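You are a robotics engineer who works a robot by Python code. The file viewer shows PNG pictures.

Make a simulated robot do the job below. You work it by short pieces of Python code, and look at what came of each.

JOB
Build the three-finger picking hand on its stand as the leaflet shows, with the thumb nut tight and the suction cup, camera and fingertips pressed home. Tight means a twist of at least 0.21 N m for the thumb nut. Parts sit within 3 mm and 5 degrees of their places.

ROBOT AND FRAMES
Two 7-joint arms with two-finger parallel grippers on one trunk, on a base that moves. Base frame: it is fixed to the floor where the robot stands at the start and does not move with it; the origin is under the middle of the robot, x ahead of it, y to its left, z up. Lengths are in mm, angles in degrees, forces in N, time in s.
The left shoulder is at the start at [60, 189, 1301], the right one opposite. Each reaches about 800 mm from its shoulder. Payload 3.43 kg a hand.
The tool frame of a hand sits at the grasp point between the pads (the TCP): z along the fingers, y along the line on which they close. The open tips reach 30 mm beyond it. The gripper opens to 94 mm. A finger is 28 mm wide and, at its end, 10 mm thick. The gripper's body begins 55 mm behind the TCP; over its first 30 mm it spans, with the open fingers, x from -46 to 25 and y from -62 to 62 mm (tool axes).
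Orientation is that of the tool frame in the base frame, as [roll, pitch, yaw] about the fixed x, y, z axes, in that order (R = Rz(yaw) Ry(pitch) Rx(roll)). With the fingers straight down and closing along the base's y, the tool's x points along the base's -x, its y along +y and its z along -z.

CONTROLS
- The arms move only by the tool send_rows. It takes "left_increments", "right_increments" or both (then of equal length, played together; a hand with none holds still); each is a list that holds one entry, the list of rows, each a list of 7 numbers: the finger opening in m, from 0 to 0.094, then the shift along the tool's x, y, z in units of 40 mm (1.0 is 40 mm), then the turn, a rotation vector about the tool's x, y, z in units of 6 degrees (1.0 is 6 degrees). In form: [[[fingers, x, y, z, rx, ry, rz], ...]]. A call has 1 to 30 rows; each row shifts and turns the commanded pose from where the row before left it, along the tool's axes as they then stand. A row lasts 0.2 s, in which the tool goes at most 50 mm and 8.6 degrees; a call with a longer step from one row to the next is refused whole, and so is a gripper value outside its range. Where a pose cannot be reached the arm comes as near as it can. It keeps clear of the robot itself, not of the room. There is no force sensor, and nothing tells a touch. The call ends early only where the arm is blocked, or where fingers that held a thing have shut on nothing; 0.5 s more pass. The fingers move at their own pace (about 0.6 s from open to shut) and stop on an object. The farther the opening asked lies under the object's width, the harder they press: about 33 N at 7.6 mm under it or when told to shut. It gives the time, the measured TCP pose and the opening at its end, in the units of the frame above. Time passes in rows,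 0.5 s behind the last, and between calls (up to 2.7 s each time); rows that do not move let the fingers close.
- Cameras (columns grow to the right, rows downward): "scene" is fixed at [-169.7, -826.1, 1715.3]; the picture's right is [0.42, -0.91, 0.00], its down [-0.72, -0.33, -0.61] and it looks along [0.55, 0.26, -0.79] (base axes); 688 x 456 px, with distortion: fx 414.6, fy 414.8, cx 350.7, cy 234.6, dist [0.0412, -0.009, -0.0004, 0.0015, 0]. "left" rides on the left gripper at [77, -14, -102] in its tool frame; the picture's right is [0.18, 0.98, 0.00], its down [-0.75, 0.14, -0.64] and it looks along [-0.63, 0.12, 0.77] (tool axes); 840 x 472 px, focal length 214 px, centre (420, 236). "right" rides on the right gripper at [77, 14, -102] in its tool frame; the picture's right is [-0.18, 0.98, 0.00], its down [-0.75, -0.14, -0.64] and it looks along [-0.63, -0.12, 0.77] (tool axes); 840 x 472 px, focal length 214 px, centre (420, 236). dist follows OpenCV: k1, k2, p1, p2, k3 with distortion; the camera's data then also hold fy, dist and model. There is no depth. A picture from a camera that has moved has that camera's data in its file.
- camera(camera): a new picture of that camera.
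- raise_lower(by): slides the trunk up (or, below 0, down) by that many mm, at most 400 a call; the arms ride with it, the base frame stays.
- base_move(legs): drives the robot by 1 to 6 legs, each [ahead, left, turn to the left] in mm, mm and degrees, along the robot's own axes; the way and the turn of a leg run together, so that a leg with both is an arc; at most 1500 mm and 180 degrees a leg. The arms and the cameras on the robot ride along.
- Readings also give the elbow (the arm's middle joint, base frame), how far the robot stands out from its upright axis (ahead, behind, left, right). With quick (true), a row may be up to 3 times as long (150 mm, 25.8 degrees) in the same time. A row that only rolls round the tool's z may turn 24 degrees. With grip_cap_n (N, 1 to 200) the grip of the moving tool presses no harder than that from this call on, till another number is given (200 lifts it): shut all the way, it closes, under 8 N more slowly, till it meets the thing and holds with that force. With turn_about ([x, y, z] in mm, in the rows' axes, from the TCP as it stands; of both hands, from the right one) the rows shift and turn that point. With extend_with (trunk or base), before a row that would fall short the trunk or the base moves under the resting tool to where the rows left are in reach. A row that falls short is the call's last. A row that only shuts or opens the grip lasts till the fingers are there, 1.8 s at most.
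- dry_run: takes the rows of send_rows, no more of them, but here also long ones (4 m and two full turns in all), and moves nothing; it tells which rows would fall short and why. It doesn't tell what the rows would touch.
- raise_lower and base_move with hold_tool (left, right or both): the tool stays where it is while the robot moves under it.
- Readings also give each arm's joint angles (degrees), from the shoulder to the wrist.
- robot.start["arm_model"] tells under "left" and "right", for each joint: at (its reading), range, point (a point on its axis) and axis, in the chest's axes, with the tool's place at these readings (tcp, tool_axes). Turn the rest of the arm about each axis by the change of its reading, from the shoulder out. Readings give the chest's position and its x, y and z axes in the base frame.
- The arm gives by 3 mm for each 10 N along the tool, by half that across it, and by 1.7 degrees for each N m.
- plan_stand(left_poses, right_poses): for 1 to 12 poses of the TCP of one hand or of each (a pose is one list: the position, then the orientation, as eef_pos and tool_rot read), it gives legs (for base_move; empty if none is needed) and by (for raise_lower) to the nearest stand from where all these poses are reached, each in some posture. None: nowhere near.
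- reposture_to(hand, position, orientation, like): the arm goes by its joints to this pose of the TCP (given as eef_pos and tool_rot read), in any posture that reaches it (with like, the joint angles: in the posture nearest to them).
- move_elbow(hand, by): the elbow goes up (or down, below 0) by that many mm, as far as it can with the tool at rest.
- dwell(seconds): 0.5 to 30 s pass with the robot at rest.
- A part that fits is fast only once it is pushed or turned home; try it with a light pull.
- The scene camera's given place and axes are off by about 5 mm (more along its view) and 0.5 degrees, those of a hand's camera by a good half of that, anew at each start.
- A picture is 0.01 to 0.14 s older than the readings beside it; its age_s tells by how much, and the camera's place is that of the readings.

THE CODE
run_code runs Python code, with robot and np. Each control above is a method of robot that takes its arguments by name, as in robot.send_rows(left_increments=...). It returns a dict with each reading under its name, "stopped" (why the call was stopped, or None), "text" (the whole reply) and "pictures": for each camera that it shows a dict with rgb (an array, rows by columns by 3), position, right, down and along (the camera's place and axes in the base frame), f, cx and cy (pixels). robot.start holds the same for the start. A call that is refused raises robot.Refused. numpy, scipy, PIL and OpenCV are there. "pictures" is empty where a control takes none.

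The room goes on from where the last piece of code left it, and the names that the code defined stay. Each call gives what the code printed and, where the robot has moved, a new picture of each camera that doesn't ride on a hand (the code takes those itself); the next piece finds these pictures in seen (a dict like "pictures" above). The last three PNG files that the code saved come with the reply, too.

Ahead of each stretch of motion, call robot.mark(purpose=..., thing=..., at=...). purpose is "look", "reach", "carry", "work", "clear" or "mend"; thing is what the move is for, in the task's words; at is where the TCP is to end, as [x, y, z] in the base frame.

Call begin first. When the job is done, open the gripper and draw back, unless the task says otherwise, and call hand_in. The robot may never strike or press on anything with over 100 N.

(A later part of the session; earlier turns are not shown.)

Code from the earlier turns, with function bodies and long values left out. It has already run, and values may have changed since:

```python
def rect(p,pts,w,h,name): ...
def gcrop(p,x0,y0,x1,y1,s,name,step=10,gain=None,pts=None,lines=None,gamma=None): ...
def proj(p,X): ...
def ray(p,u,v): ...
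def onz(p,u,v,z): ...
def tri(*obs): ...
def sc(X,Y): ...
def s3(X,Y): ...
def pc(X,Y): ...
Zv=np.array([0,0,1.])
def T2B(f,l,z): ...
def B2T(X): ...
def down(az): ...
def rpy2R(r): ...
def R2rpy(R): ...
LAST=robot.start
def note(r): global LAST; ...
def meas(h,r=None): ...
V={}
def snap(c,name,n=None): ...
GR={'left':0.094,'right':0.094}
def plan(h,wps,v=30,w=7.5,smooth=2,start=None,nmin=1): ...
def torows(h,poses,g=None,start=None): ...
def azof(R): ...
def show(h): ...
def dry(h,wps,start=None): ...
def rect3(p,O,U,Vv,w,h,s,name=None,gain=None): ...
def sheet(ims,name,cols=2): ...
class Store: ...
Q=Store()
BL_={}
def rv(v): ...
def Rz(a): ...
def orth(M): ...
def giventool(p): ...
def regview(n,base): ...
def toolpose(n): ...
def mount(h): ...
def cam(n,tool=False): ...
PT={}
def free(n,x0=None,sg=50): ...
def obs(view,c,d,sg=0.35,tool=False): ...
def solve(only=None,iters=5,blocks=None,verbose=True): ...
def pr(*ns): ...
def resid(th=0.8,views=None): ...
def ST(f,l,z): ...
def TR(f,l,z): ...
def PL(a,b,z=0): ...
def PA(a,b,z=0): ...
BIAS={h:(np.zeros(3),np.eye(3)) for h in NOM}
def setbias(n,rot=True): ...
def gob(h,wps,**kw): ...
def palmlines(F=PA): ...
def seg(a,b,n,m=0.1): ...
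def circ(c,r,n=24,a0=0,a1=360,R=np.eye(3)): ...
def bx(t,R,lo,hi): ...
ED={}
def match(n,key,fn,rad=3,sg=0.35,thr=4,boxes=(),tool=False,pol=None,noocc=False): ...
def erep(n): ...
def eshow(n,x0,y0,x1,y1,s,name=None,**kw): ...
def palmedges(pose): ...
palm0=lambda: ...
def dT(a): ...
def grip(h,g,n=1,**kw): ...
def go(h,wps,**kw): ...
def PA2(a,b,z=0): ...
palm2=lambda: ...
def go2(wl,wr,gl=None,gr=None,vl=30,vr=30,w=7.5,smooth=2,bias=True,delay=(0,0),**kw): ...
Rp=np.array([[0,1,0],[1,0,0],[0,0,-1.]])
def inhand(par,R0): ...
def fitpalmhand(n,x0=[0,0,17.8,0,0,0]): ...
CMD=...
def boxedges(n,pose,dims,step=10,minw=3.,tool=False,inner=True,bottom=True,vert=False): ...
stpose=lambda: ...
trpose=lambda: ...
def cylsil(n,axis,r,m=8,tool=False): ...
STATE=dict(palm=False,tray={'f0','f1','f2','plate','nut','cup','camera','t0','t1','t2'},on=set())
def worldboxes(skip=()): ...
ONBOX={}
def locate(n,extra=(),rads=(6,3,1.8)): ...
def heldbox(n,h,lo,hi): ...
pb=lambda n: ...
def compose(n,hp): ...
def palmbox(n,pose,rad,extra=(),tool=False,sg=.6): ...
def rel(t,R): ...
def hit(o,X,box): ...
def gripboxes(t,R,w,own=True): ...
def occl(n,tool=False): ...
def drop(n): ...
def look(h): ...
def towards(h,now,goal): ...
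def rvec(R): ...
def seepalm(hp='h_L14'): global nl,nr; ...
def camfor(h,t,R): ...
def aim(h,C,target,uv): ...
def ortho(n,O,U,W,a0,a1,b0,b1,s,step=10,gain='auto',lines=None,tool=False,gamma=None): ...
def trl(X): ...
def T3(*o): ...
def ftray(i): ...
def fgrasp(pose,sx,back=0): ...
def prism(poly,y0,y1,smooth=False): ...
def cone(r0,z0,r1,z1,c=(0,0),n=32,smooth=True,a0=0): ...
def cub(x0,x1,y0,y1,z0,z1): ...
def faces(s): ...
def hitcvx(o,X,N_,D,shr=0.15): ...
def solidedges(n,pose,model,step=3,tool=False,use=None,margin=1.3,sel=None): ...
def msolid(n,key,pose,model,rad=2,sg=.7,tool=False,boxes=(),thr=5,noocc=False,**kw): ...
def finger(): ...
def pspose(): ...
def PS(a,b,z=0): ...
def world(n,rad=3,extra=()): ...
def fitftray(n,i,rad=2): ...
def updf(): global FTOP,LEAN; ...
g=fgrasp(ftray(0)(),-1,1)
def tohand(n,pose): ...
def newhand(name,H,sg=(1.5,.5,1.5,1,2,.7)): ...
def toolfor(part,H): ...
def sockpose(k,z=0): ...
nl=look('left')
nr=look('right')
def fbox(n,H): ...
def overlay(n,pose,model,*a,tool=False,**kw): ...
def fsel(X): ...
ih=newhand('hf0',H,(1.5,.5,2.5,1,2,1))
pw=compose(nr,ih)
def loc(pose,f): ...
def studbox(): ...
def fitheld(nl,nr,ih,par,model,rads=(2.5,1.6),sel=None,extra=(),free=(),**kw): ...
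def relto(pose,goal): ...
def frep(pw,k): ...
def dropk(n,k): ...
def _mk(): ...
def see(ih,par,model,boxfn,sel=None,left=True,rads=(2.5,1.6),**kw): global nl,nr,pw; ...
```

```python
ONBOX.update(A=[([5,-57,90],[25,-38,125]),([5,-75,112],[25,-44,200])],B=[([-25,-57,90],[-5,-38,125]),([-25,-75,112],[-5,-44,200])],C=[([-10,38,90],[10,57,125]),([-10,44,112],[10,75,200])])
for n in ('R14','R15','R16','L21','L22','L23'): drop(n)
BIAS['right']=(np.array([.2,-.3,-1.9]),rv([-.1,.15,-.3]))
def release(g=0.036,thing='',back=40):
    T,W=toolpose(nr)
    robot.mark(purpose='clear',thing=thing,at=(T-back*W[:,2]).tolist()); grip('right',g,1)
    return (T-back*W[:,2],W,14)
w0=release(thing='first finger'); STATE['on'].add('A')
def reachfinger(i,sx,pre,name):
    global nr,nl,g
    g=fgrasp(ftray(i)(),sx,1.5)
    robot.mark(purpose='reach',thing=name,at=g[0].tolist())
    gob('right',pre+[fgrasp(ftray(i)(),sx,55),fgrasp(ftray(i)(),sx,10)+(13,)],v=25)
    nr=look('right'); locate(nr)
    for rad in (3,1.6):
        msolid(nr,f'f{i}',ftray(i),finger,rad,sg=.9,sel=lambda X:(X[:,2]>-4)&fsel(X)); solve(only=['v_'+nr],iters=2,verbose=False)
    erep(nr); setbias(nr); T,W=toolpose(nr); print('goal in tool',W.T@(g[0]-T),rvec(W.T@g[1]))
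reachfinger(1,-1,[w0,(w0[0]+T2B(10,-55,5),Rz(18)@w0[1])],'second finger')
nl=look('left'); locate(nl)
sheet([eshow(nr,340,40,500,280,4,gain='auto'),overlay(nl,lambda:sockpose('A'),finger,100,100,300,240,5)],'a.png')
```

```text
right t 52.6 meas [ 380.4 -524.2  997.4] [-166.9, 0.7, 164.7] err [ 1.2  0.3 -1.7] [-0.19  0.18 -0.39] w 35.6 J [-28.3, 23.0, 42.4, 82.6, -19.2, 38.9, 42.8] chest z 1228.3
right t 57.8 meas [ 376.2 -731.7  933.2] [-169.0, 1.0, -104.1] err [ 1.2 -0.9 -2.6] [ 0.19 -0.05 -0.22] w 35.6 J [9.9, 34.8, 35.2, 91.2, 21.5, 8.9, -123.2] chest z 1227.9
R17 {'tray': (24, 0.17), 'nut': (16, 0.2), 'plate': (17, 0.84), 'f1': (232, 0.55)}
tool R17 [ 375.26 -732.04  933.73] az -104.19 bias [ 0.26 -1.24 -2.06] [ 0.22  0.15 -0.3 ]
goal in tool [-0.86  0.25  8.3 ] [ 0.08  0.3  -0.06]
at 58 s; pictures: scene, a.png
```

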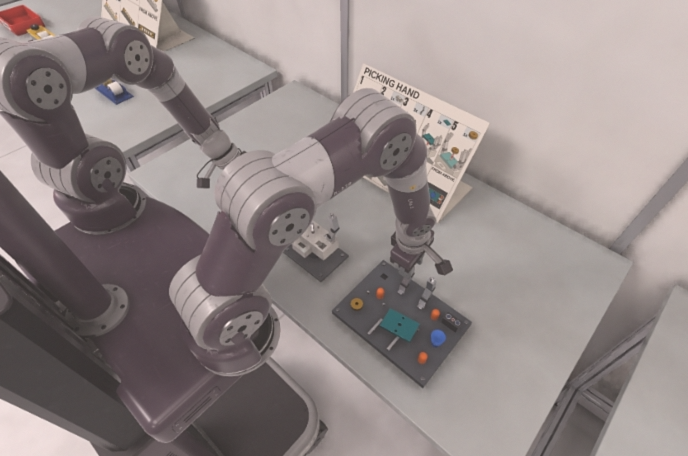

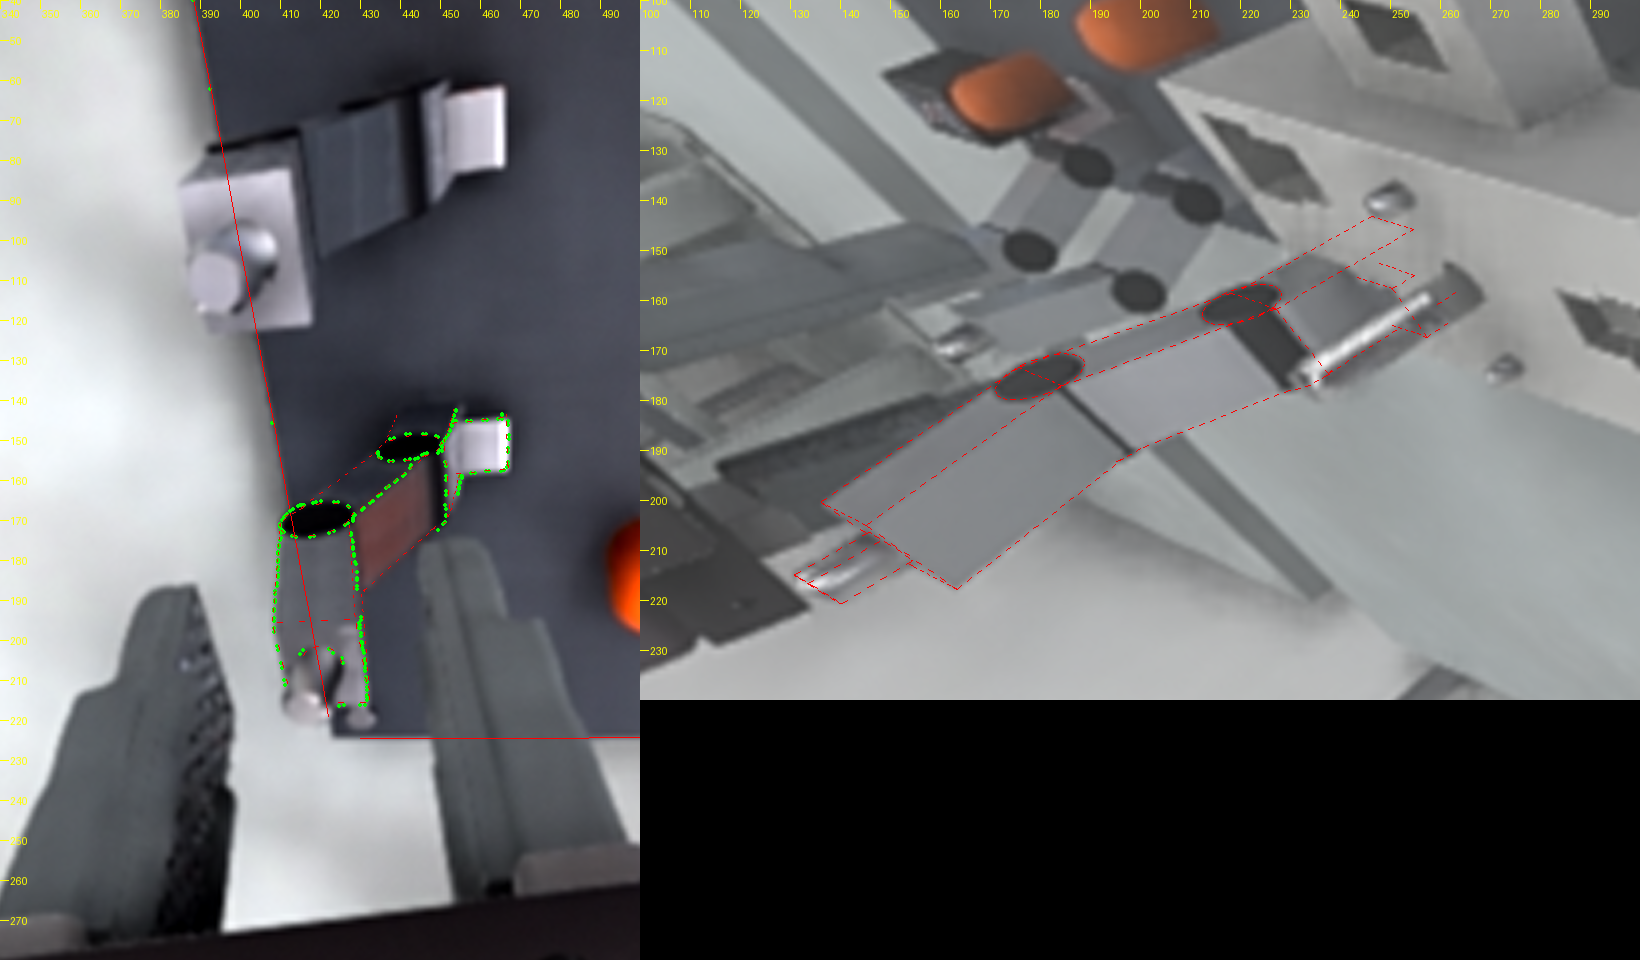

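```python
def closeon(goal,v=5,n=2,g=0.0,**kw):
    b,B=BIAS['right']; wp=[(goal[0]-b,B.T@goal[1])]; m=len(plan('right',wp,v,7.5,2))
    poses=plan('right',wp,v,7.5,2); poses+= [poses[-1]]*n
    rows=torows('right',poses,[GR['right']]*m+[g]*n)
    r=note(robot.send_rows(right_increments=[rows],**kw)); CMD['right']=poses[-1]; GR['right']=g; show('right'); return r
closeon(g)
assert 11<LAST['right_gripper_width']<15
H=(g[1].T@(ftray(1)()[0]-g[0]),g[1].T@ftray(1)()[1]); up=ftray(1)()[1][:,2]; up=(up+Zv)/2
robot.mark(purpose='carry',thing='second finger',at=toolfor(sockpose('B'),H)[0].tolist())
tB,RB=sockpose('B',36)
gob('right',[(g[0]+18*up,g[1],6),toolfor((tB+T2B(25,-140,-25),Rz(45)@RB),H),toolfor((tB+T2B(-5,-50,0),Rz(3)@RB),H),toolfor((tB,RB),H)+(15,),toolfor(sockpose('B',23),H)+(7,)],v=24)
STATE['tray'].discard('f1')
ih=newhand('hf1',H,(1.5,.7,2,1,1.5,1))
see(ih,'hf1',finger,fbox,fsel,rads=(3.5,2.5,1.6)); frep(pw,'B')
sheet([eshow(nr,400,120,480,200,9,gain='auto'),eshow(nl,130,110,255,190,8,gain='auto')],'a.png')
```

```text
right t 59.4 meas [ 376.2 -729.5  926.7] [-168.9, 0.5, -104.3] err [-0.3  0.7 -0.9] [ 0.   -0.03 -0.42] w 13.0 J [9.5, 35.8, 35.6, 90.5, 21.6, 7.9, -122.9] chest z 1227.9
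right t 64.9 meas [ 351.5 -517.4 1021.4] [-167.0, 0.1, 164.4] err [ 0.7 -1.5 -2.8] [-0.07  0.13  0.18] w 13.0 J [-30.2, 11.3, 51.0, 83.3, -17.2, 41.9, 42.9] chest z 1228.4
tool R18 [ 351.04 -517.03 1022.97] az 164.26 bias [ 0.21 -1.1  -1.23] [-0.03  0.28  0.04]
hf1 [1.42, 25.49, 100.09, -0.27, 1.43, 0.74] +- [0.12, 0.1, 0.26, 0.18, 0.15, 0.21]
held rms [(239, 0.44), (189, 0.54)]
origin [ 0.69 -1.63 23.36] foot bottom [ 0.68 -2.    6.52] rot [-1.28 -0.   -0.7 ]
at 65 s; pictures: scene, a.png
```

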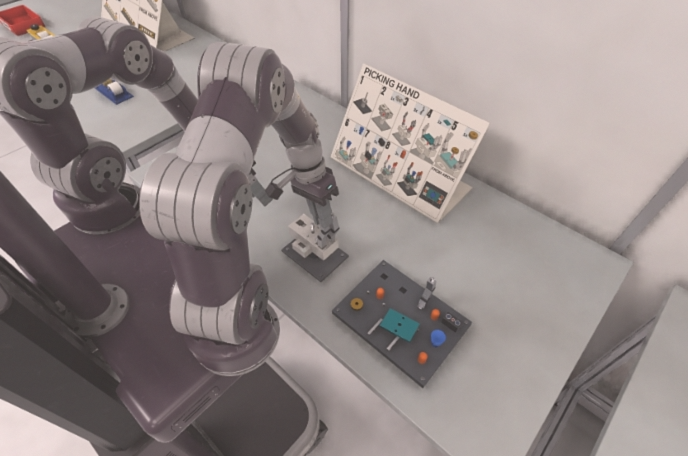

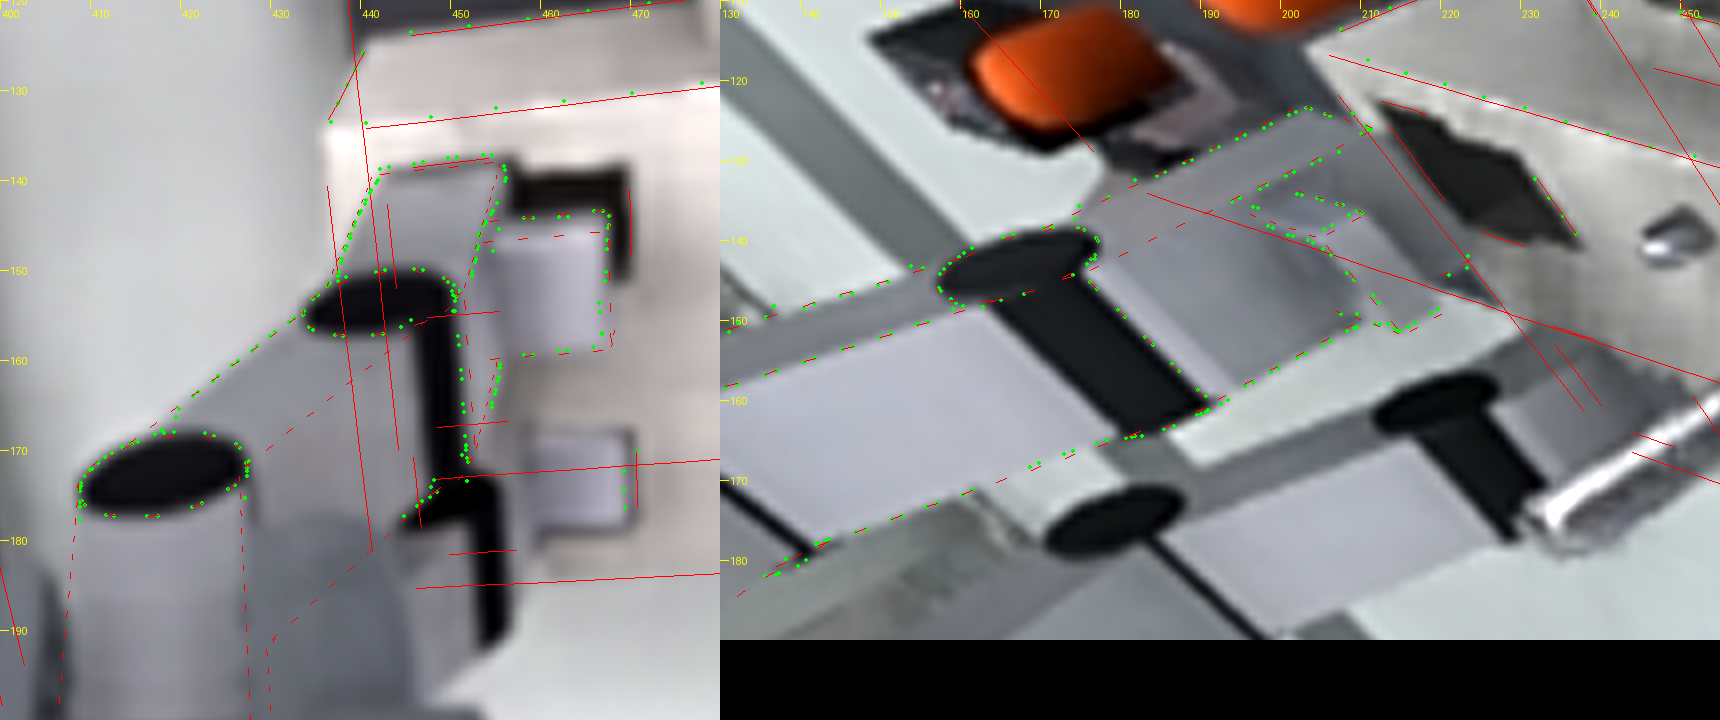

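```python
_see=see
def refps(par):
    solve(only=['ps',par,'v_'+nr,'v_'+str(nl)],iters=2,verbose=False,blocks=lambda k:k[1] in (nl,nr) or k[2]=='held'); pr('ps')
def see(ih,par,*a,**k):
    _see(ih,par,*a,**k); refps(par)
refps('hf1'); frep(pw,'B')
go('right',[towards('right',pw(),sockpose('B',19.7))],v=2.5)
see(ih,'hf1',finger,fbox,fsel); frep(pw,'B')
sheet([eshow(nr,400,120,480,200,9,gain='auto'),eshow(nl,130,110,255,190,8,gain='auto')],'a.png')
```

```text
ps [-0.37, -0.44, 95.09, -0.0, -0.02, -0.52] +- [0.13, 0.15, 0.19, 0.08, 0.08, 0.08]
origin [ 0.73 -1.32 23.37] foot bottom [ 0.74 -1.67  6.52] rot [-1.22 -0.01 -0.4 ]
right t 65.8 meas [ 350.2 -516.4 1018.6] [-167.0, 1.2, 164.4] err [ 0.  -1.4 -1.9] [-0.04  0.24 -0.22] w 13.0 J [-30.7, 11.0, 51.9, 83.6, -18.6, 40.5, 44.8] chest z 1228.4
tool R19 [ 350.02 -515.68 1019.23] az 164.24 bias [-0.15 -0.68 -1.3 ] [-0.12  0.27 -0.38]
hf1 [1.38, 25.45, 100.16, -0.22, 1.37, 0.68] +- [0.05, 0.07, 0.07, 0.12, 0.1, 0.15]
held rms [(238, 0.44), (183, 0.52)]
ps [-0.38, -0.51, 95.04, 0.0, -0.02, -0.53] +- [0.13, 0.15, 0.19, 0.08, 0.08, 0.08]
origin [-0.01 -0.13 19.64] foot bottom [ 0.03 -0.14  2.79] rot [-0.01 -0.14 -0.31]
at 66 s; pictures: scene, a.png
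```

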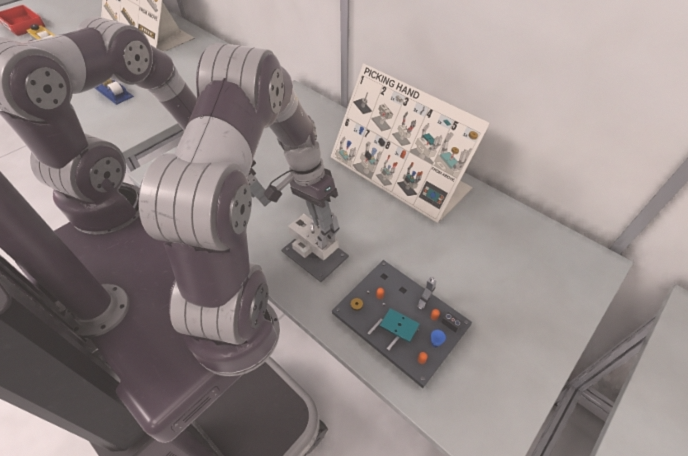

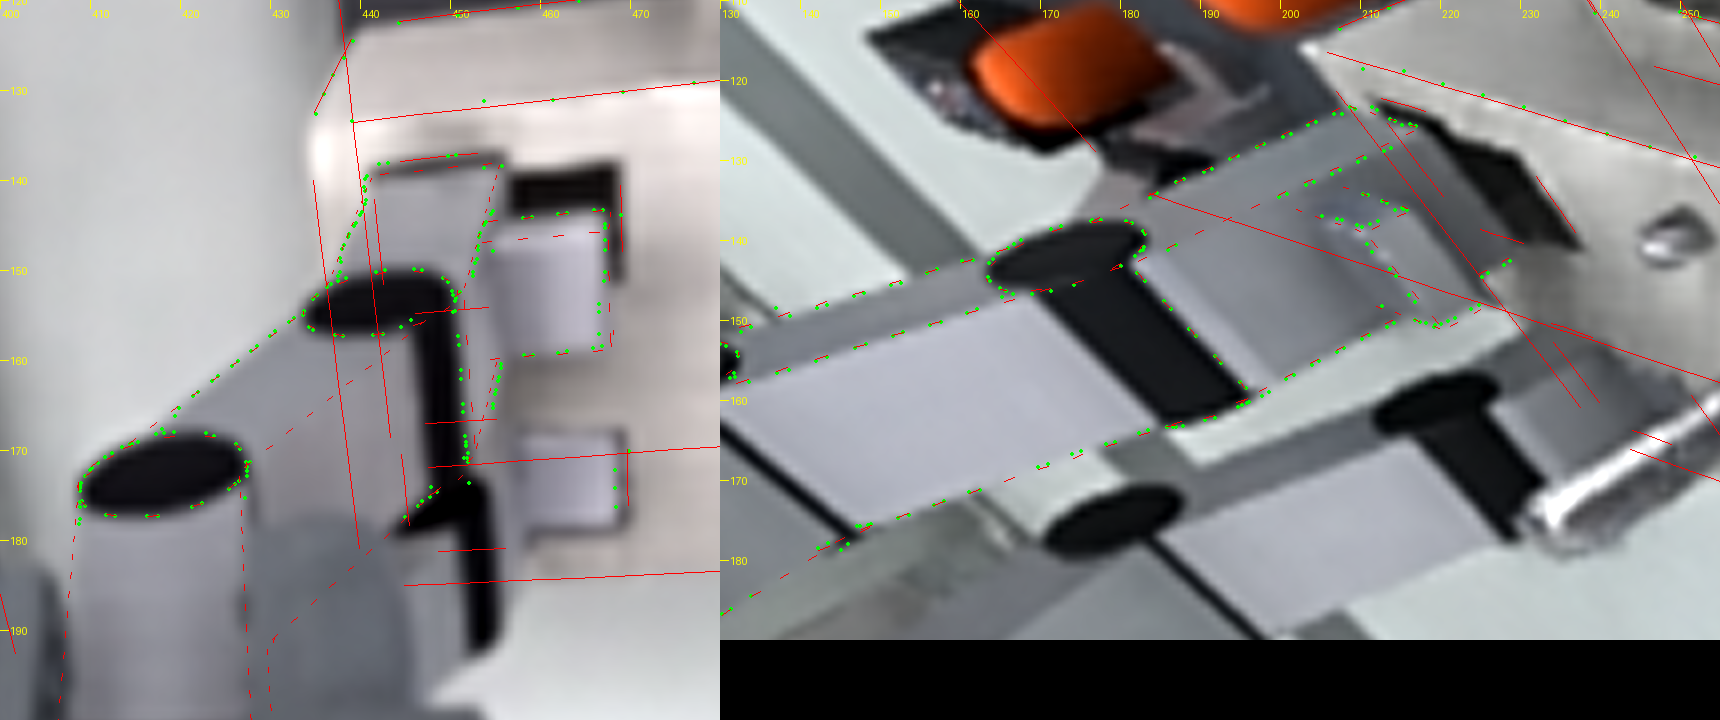

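```python
def seatfinger(k,par):
    go('right',[towards('right',pw(),sockpose(k,12))],v=3)
    see(ih,par,finger,fbox,fsel); frep(pw,k)
    if relto(pw(),sockpose(k))[0][2]<13.2:
        go('right',[towards('right',pw(),sockpose(k,-1.2))],v=3.4)
        see(ih,par,finger,fbox,fsel); frep(pw,k)
seatfinger('B','hf1')
sheet([eshow(nr,400,120,480,200,9,gain='auto'),eshow(nl,130,110,255,190,8,gain='auto')],'a.png')
```

```text
right t 66.9 meas [ 350.6 -515.7 1011.2] [-167.1, 1.5, 164.9] err [ 0.4 -0.4 -1.7] [-0.15 -0.03 -0.03] w 13.0 J [-30.6, 11.6, 52.6, 83.4, -19.1, 39.0, 44.9] chest z 1228.4
tool R20 [ 349.76 -516.46 1011.99] az 164.72 bias [-0.46 -1.17 -0.9 ] [-0.03 -0.02 -0.21]
hf1 [1.35, 25.36, 100.19, -0.12, 1.38, 0.82] +- [0.04, 0.06, 0.05, 0.1, 0.08, 0.13]
held rms [(219, 0.42), (183, 0.52)]
ps [-0.35, -0.27, 95.04, 0.01, -0.02, -0.35] +- [0.13, 0.14, 0.18, 0.09, 0.09, 0.08]
origin [ 0.29  0.19 12.45] foot bottom [ 0.28  0.27 -4.4 ] rot [ 0.26  0.02 -0.14]
right t 68.3 meas [ 350.4 -515.7  999.4] [-167.0, 1.3, 164.9] err [-0.2 -0.6  0.2] [-0.24 -0.07 -0.18] w 13.0 J [-30.7, 13.5, 53.2, 82.3, -19.7, 37.9, 45.7] chest z 1228.5
tool R21 [ 350.35 -515.92  999.32] az 164.77 bias [-0.24 -0.87  0.08] [-0.21 -0.01 -0.31]
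hf1 [1.35, 25.34, 100.19, -0.05, 1.38, 0.84] +- [0.03, 0.05, 0.05, 0.09, 0.07, 0.11]
held rms [(190, 0.42), (154, 0.52)]
ps [-0.31, -0.12, 95.15, 0.12, -0.07, -0.42] +- [0.12, 0.14, 0.18, 0.08, 0.08, 0.08]
origin [ 0.19  0.24 -0.1 ] foot bottom [  0.29   0.24 -16.95] rot [-0.01 -0.33 -0.06]
at 68 s; pictures: scene, a.png
```

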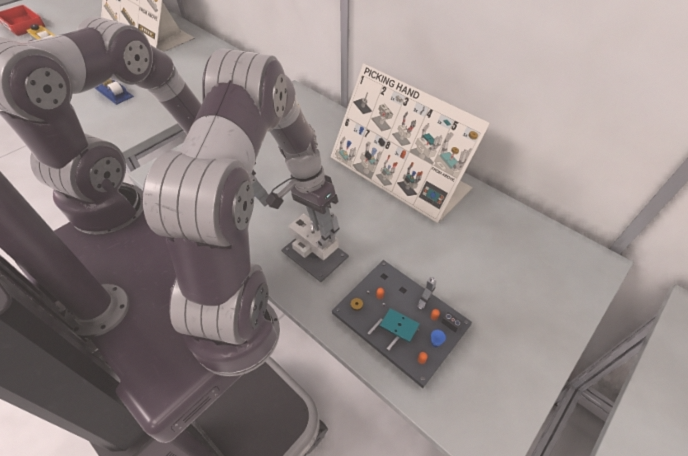

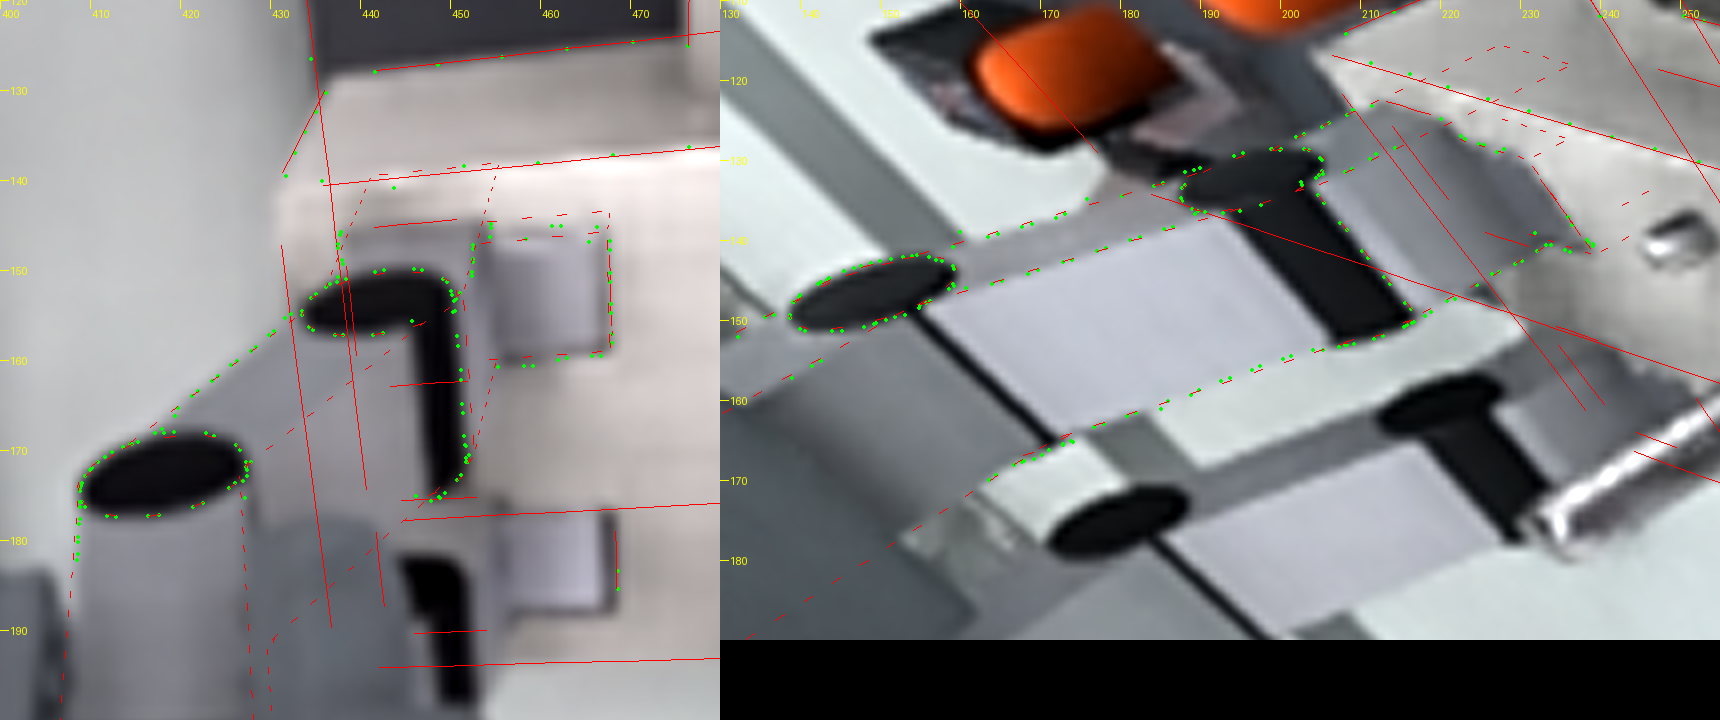

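```python
def dropsince(keep=()):
    for n in {k[1] for k in BL_}:
        if n not in keep and ((n[0]=='L' and int(n[1:])>20) or (n[0]=='R' and int(n[1:])>13)) and n not in KEEP: drop(n)
KEEP=set()
msolid('R17','f2',ftray(2),finger,2.5,sg=1.2,sel=lambda X:(X[:,2]>-4)&fsel(X)); solve(only=['ft2'],iters=2); pr('ft2')
dropsince()
BIAS['right']=(np.array([.2,-.8,-1.7]),rv([0,.15,-.3]))
w0=release(thing='second finger'); STATE['on'].add('B')
reachfinger(2,1,[w0,(w0[0]+T2B(5,-60,5),Rz(-18)@w0[1])],'third finger')
nl=look('left'); locate(nl)
sheet([eshow(nr,240,20,500,280,3.5,gain='auto'),overlay(nl,lambda:sockpose('B'),finger,60,100,300,240,4)],'a.png')
```

```text
rms 0.57 n 597 par 6
ft2 [61.56, -19.77, 21.71, 0.22, 1.9, 0.23] +- [0.12, 0.09, 0.17, 0.11, 0.11, 0.27]
right t 68.9 meas [ 350.4 -515.2  997.2] [-166.9, 1.2, 164.8] err [-0.2 -0.1 -2. ] [-0.31  0.05 -0.28] w 35.8 J [-30.7, 13.9, 53.2, 82.1, -19.8, 37.8, 45.8] chest z 1228.4
right t 73.9 meas [ 358.2 -788.   935.4] [169.0, -0.1, 74.8] err [-0.6 -0.6 -0.2] [-0.17  0.02  0.16] w 35.8 J [18.0, 25.4, 55.8, 71.7, 12.9, 17.1, 58.7] chest z 1228.4
R22 {'tray': (24, 0.67), 'nut': (11, 0.33), 'plate': (23, 0.46), 'f2': (279, 0.47)}
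tool R22 [ 358.55 -788.03  934.91] az 74.78 bias [-0.27 -0.6  -0.67] [-0.1   0.05  0.15]
goal in tool [-0.07  0.28  9.6 ] [ 0.12 -0.02  0.45]
at 74 s; pictures: scene, a.png
```

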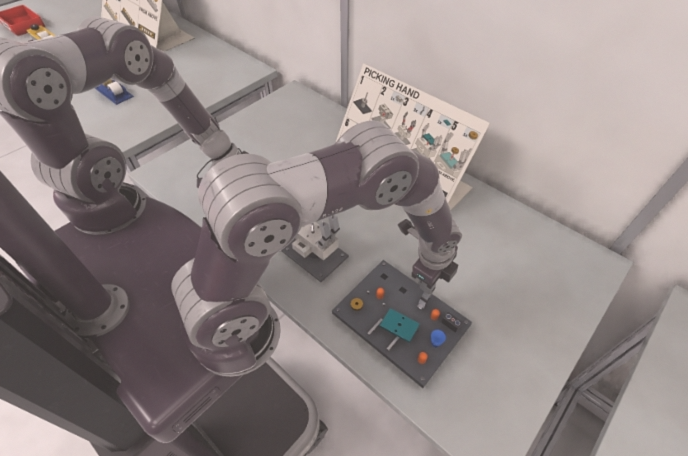

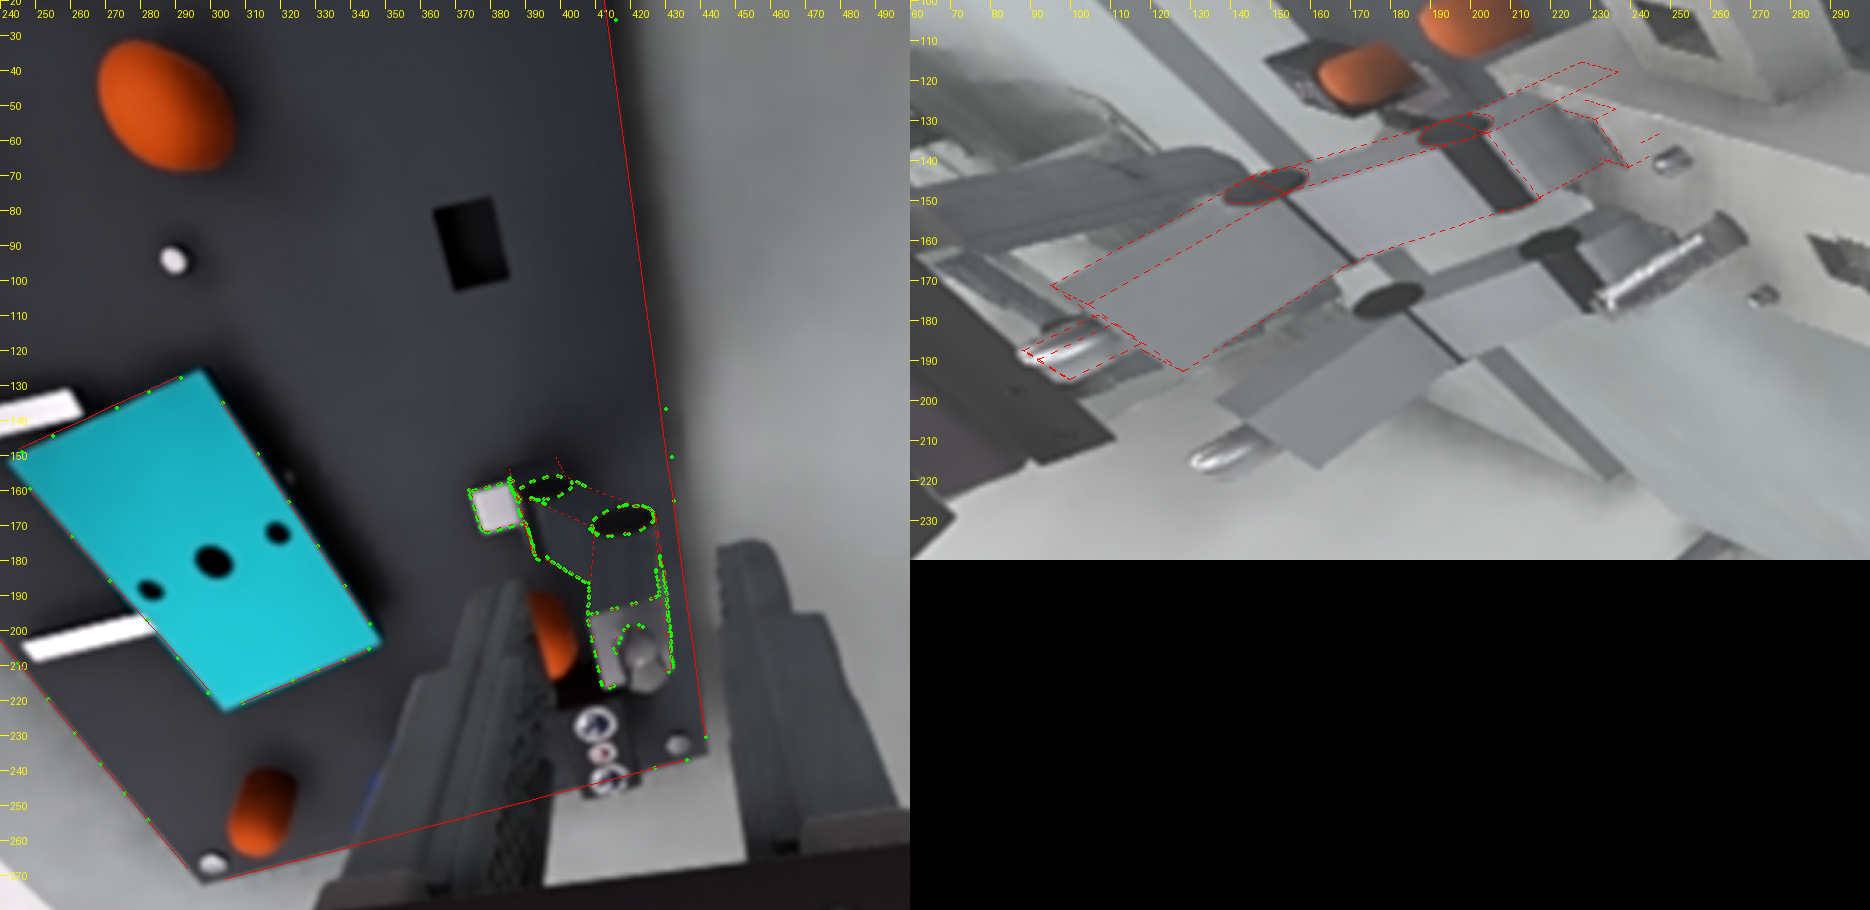

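```python
KEEP.add('R22')
closeon(g)
assert 11<LAST['right_gripper_width']<15
H=(g[1].T@(ftray(2)()[0]-g[0]),g[1].T@ftray(2)()[1]); up=(ftray(2)()[1][:,2]+Zv)/2
robot.mark(purpose='carry',thing='third finger',at=toolfor(sockpose('C'),H)[0].tolist())
tC,RC=sockpose('C',36)
wp=[(g[0]+18*up,g[1],6),toolfor((ST(70,-130,128),Rz(-35)@RC),H),toolfor((ST(62,0,131),RC),H),toolfor((tC,RC),H)+(20,),toolfor(sockpose('C',23),H)+(7,)]
dry('right',[w[:2] for w in wp])
gob('right',wp,v=27)
STATE['tray'].discard('f2')
ih=newhand('hf2',H,(1.5,.7,2,1,1.5,1))
see(ih,'hf2',finger,fbox,fsel,rads=(3.5,2.5,1.6)); frep(pw,'C')
sheet([eshow(nr,360,120,440,200,9,gain='auto'),eshow(nl,180,140,320,250,7,gain='auto')],'a.png')
```

```text
right t 75.6 meas [ 361.3 -788.3  924.7] [169.2, -0.3, 74.2] err [ 0.5 -0.3 -1.5] [-0.02  0.06  0.01] w 12.6 J [17.8, 27.5, 55.6, 70.4, 12.8, 16.6, 59.4] chest z 1228.4
every row is in reach
right t 80.6 meas [ 396.1 -421.7 1022. ] [167.0, 0.0, 163.4] err [ 2.2  0.9 -0.9] [ 0.08  0.07 -0.15] w 12.6 J [-30.4, 12.9, 54.2, 74.8, 20.8, 33.1, 13.4] chest z 1228.2
tool R23 [ 394.67 -422.72 1021.6 ] az 163.3 bias [ 0.78 -0.16 -1.3 ] [ 0.11  0.1  -0.25]
hf2 [-0.38, -25.69, 99.34, 0.12, 0.14, -0.36] +- [0.13, 0.11, 0.32, 0.12, 0.14, 0.23]
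held rms [(244, 0.43), (190, 0.5)]
ps [-0.26, -0.03, 94.86, 0.02, -0.03, -0.29] +- [0.13, 0.17, 0.19, 0.09, 0.09, 0.09]
origin [ 0.88 -1.13 22.67] foot bottom [ 0.92 -1.09  5.82] rot [ 0.13 -0.12 -0.15]
at 81 s; pictures: scene, a.png
```

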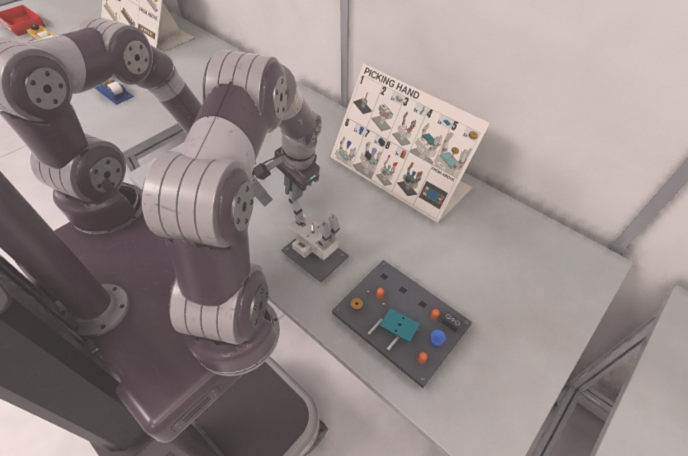

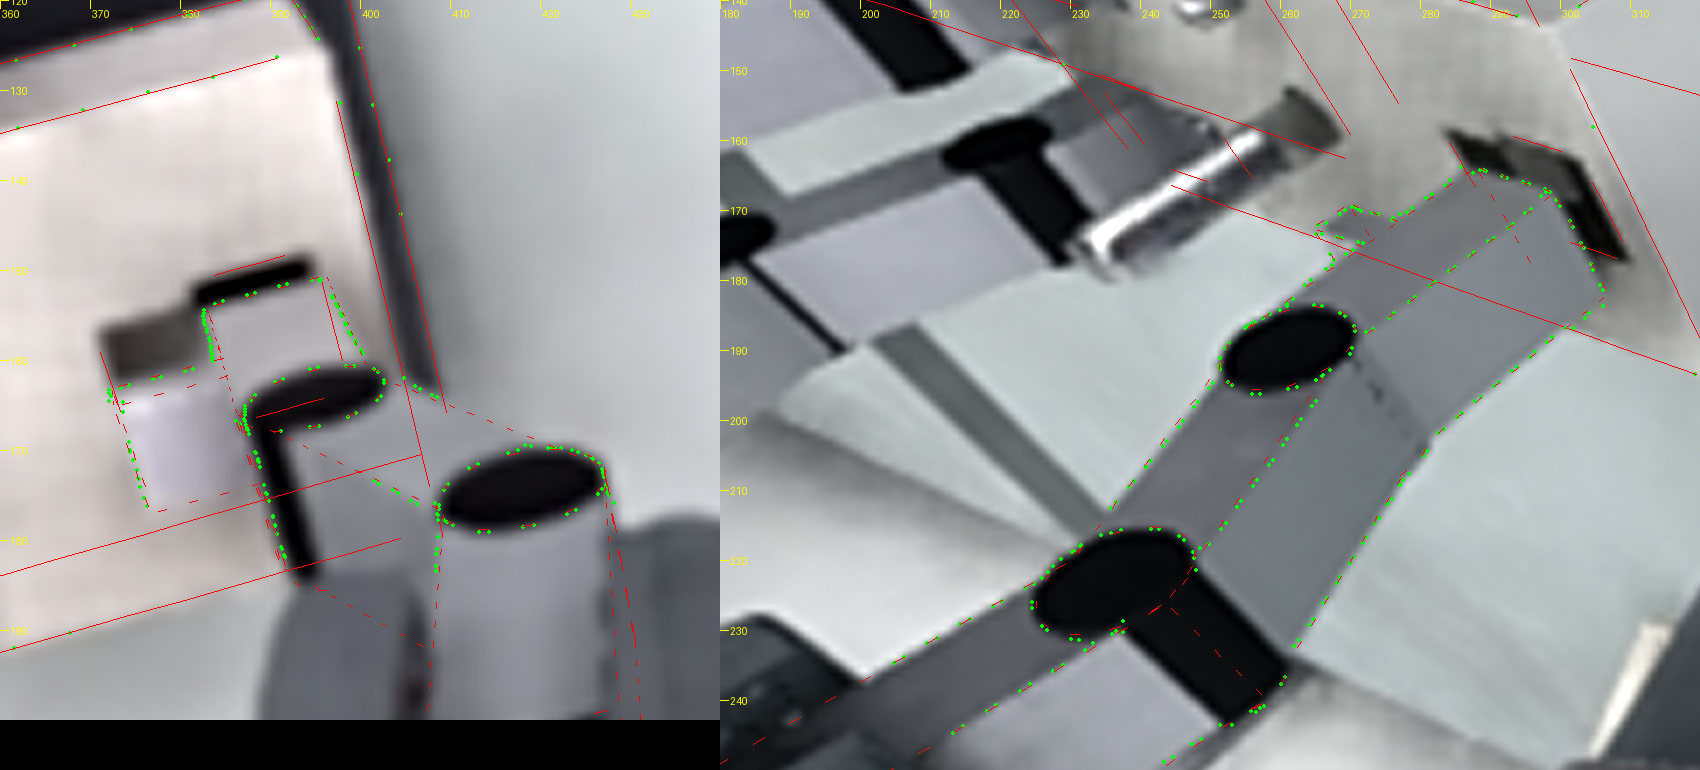

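```python
go('right',[towards('right',pw(),sockpose('C',19.7))],v=2.5)
see(ih,'hf2',finger,fbox,fsel); frep(pw,'C')
t,R=relto(pw(),sockpose('C'))
if np.abs((t+R[:,2]*Q['ff'][5])[:2]).max()<0.7: seatfinger('C','hf2')
sheet([eshow(nr,360,120,440,200,9,gain='auto'),eshow(nl,180,140,320,250,7,gain='auto')],'a.png')
gcrop(V[nl],0,0,420,472,2.5,'b.png',step=50)
```

```text
right t 81.6 meas [ 394.4 -422.2 1018.1] [167.0, 0.0, 163.4] err [ 2.   0.6 -1.8] [ 0.24  0.17 -0.29] w 12.6 J [-30.5, 12.8, 54.5, 75.0, 21.0, 32.6, 13.2] chest z 1228.2
tool R24 [ 393.16 -422.4  1019.08] az 163.31 bias [ 0.78  0.41 -0.85] [ 0.2   0.18 -0.38]
hf2 [-0.34, -25.69, 99.4, 0.13, 0.26, -0.48] +- [0.05, 0.06, 0.06, 0.07, 0.1, 0.16]
held rms [(238, 0.44), (194, 0.53)]
ps [-0.26, -0.01, 94.83, 0.01, -0.03, -0.29] +- [0.12, 0.16, 0.19, 0.09, 0.09, 0.09]
origin [ 0.66  0.42 20.38] foot bottom [0.68 0.47 3.53] rot [ 0.18 -0.09  0.01]
right t 83.3 meas [ 392.5 -423.8 1010.5] [167.0, 0.4, 163.6] err [ 0.2 -0.5 -1. ] [ 0.26 -0.07 -0.08] w 12.6 J [-30.3, 13.3, 55.4, 74.9, 21.7, 31.1, 12.1] chest z 1228.2
tool R25 [ 392.52 -423.31 1010.11] az 163.39 bias [ 0.18 -0.   -1.42] [ 0.16 -0.02 -0.29]
hf2 [-0.28, -25.49, 99.4, -0.03, 0.33, -0.59] +- [0.04, 0.05, 0.05, 0.06, 0.08, 0.14]
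held rms [(190, 0.46), (180, 0.58)]
ps [-0.25, -0.5, 94.95, 0.08, -0.04, -0.49] +- [0.12, 0.16, 0.19, 0.09, 0.09, 0.09]
origin [-0.12  0.33 11.59] foot bottom [-0.06  0.28 -5.26] rot [-0.15 -0.2   0.4 ]
right t 84.7 meas [ 392.9 -423.6  998.4] [167.2, 0.3, 163.4] err [-0.2 -0.6 -0.3] [ 0.24 -0.12  0.12] w 12.6 J [-30.4, 15.3, 55.8, 73.8, 22.1, 30.2, 11.7] chest z 1228.3
tool R26 [ 393.49 -423.67  998.64] az 163.32 bias [ 0.4  -0.66 -0.1 ] [0.26 0.   0.04]
hf2 [-0.26, -25.43, 99.38, -0.05, 0.35, -0.63] +- [0.04, 0.04, 0.04, 0.06, 0.08, 0.13]
held rms [(162, 0.48), (165, 0.59)]
ps [-0.29, -0.42, 94.9, 0.03, -0.04, -0.37] +- [0.12, 0.16, 0.19, 0.09, 0.09, 0.08]
origin [-0.14 -0.39 -0.09] foot bottom [ -0.12  -0.38 -16.94] rot [ 0.05 -0.07  0.27]
at 85 s; pictures: scene, a.png, b.png
```

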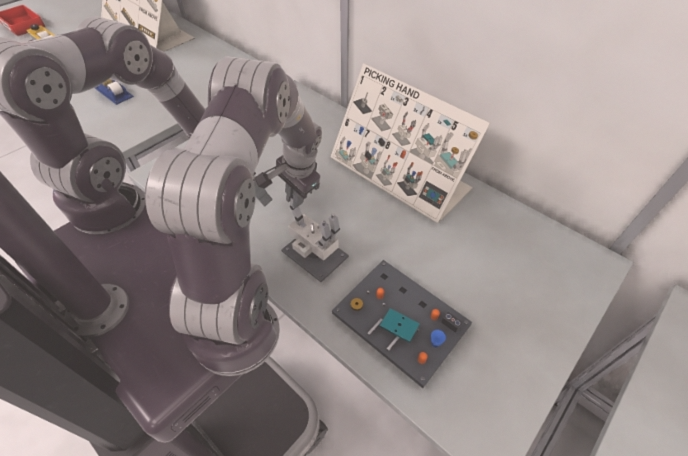

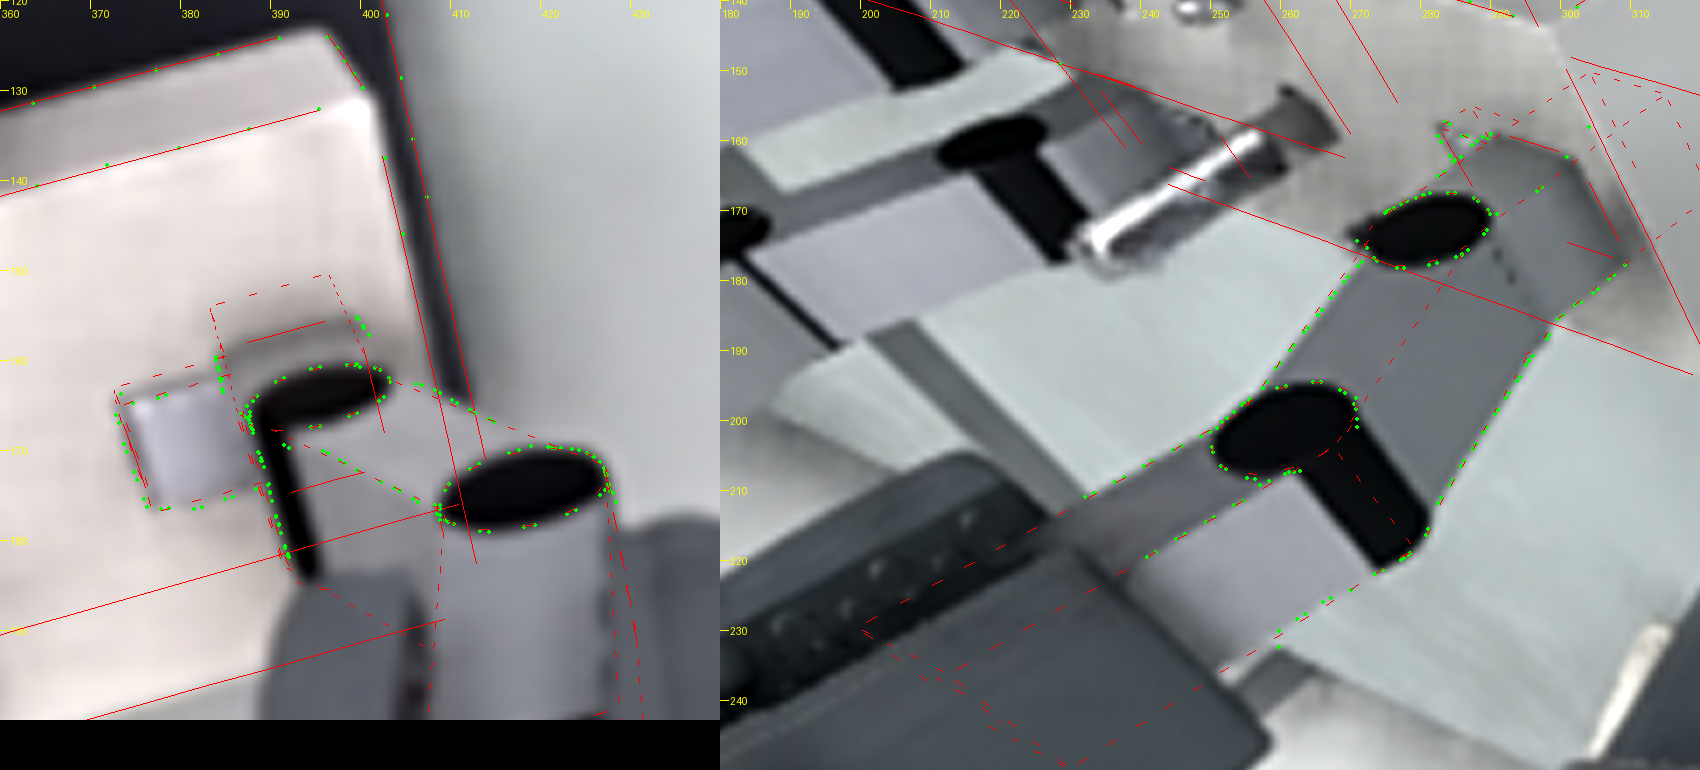

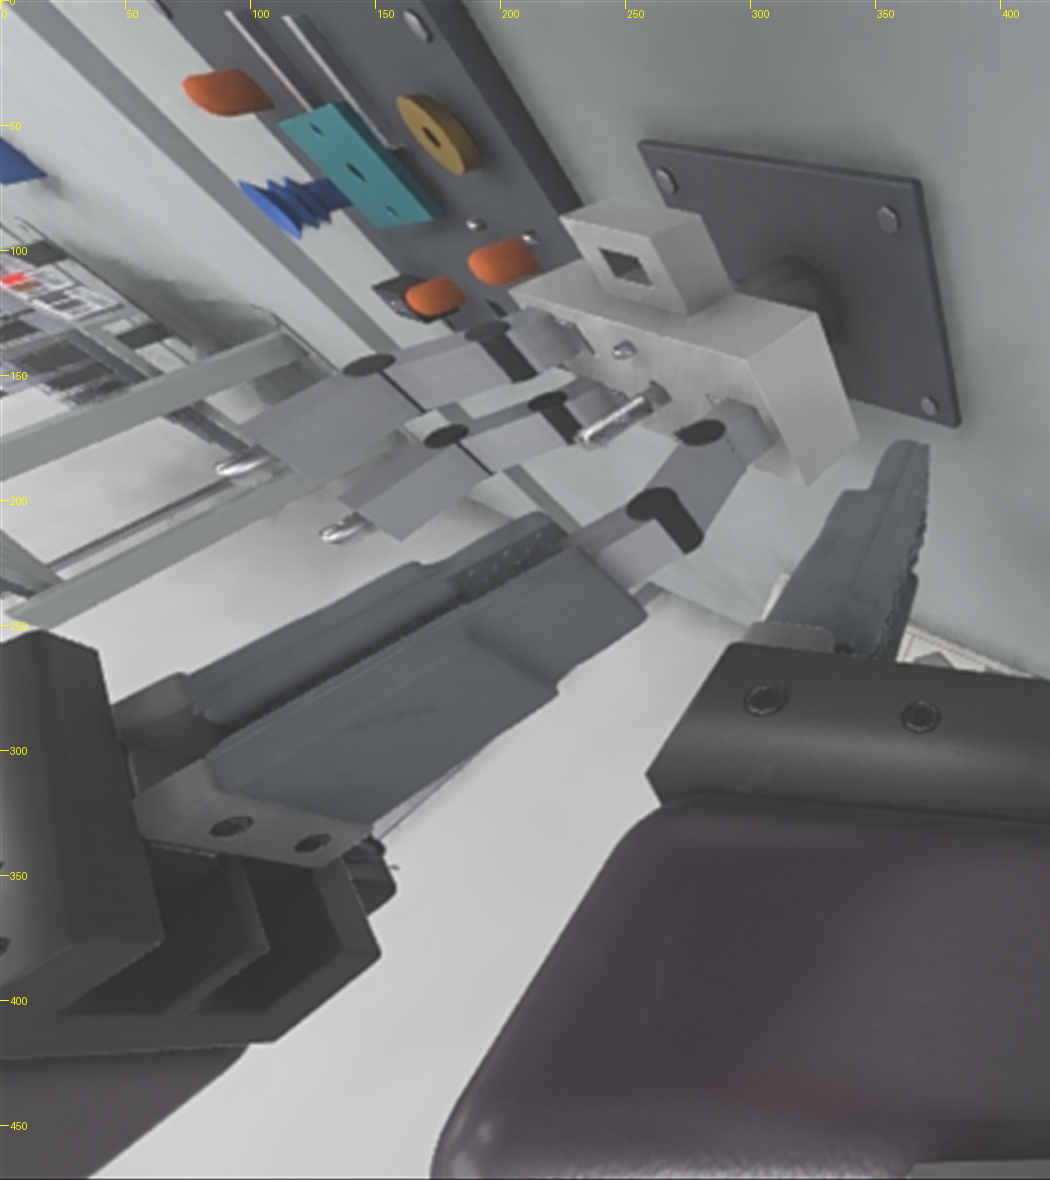

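```python
LC,RC_=nl,nr
def camtool(nl,nr):
    c=dict(cam(nl)); T,W=toolpose(nr); c['position']=W.T@(c['position']-T)
    for k in ('right','down','along'): c[k]=W.T@c[k]
    return c
def boxl(lo,hi):
    L=[]
    for z in (lo[2],hi[2]): L.append([(lo[0],lo[1],z),(hi[0],lo[1],z),(hi[0],hi[1],z),(lo[0],hi[1],z),(lo[0],lo[1],z)])
    for x in (lo[0],hi[0]):
        for y in (lo[1],hi[1]): L.append([(x,y,lo[2]),(x,y,hi[2])])
    return L
GL=boxl([-25,-46,-80],[25,46,-55])+boxl([-46,-19,-85],[-25,19,-55])
c1=camtool('L19','R10'); c2=camtool(LC,RC_); c3=camtool('L20','R13')
print(c1['position'],c2['position'])
sheet([gcrop(c1,0,160,200,300,5,None,lines=GL,gamma=.6),gcrop(c2,0,230,180,450,4,None,lines=GL,gamma=.6)],'a.png')
n0=trl(PT['nut']()); 
def sideview(n,P_,a,z0,z1,s=9,**kw):
    d=P_-cam(n)['position']; d[2]=0; d/=np.linalg.norm(d); U=np.cross(d,Zv)
    return ortho(n,np.array([P_[0],P_[1],Q['zt']]),U,Zv,-a,a,z0,z1,s,step=5,**kw)
Rpl=Rz(Q['pl'][3])
sheet([sideview(n,PT['nut'](),22,0,45) for n in ('L19','L8','L4','L13')]+[ortho(n,PL(0,39.85)*[1,1,0]+Q['zt']*Zv,Rpl[:,0],Zv,-45,40,5,45,9,step=5,gamma=.7) for n in ('L19','L8')],'b.png',4)
S3=look('scene'); gcrop(V[S3],225,120,345,240,8,'c.png')
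```

```text
[-416.17  172.75  -64.53] [122.87 170.49  32.13]
at 85 s; pictures: a.png, b.png, c.png
```

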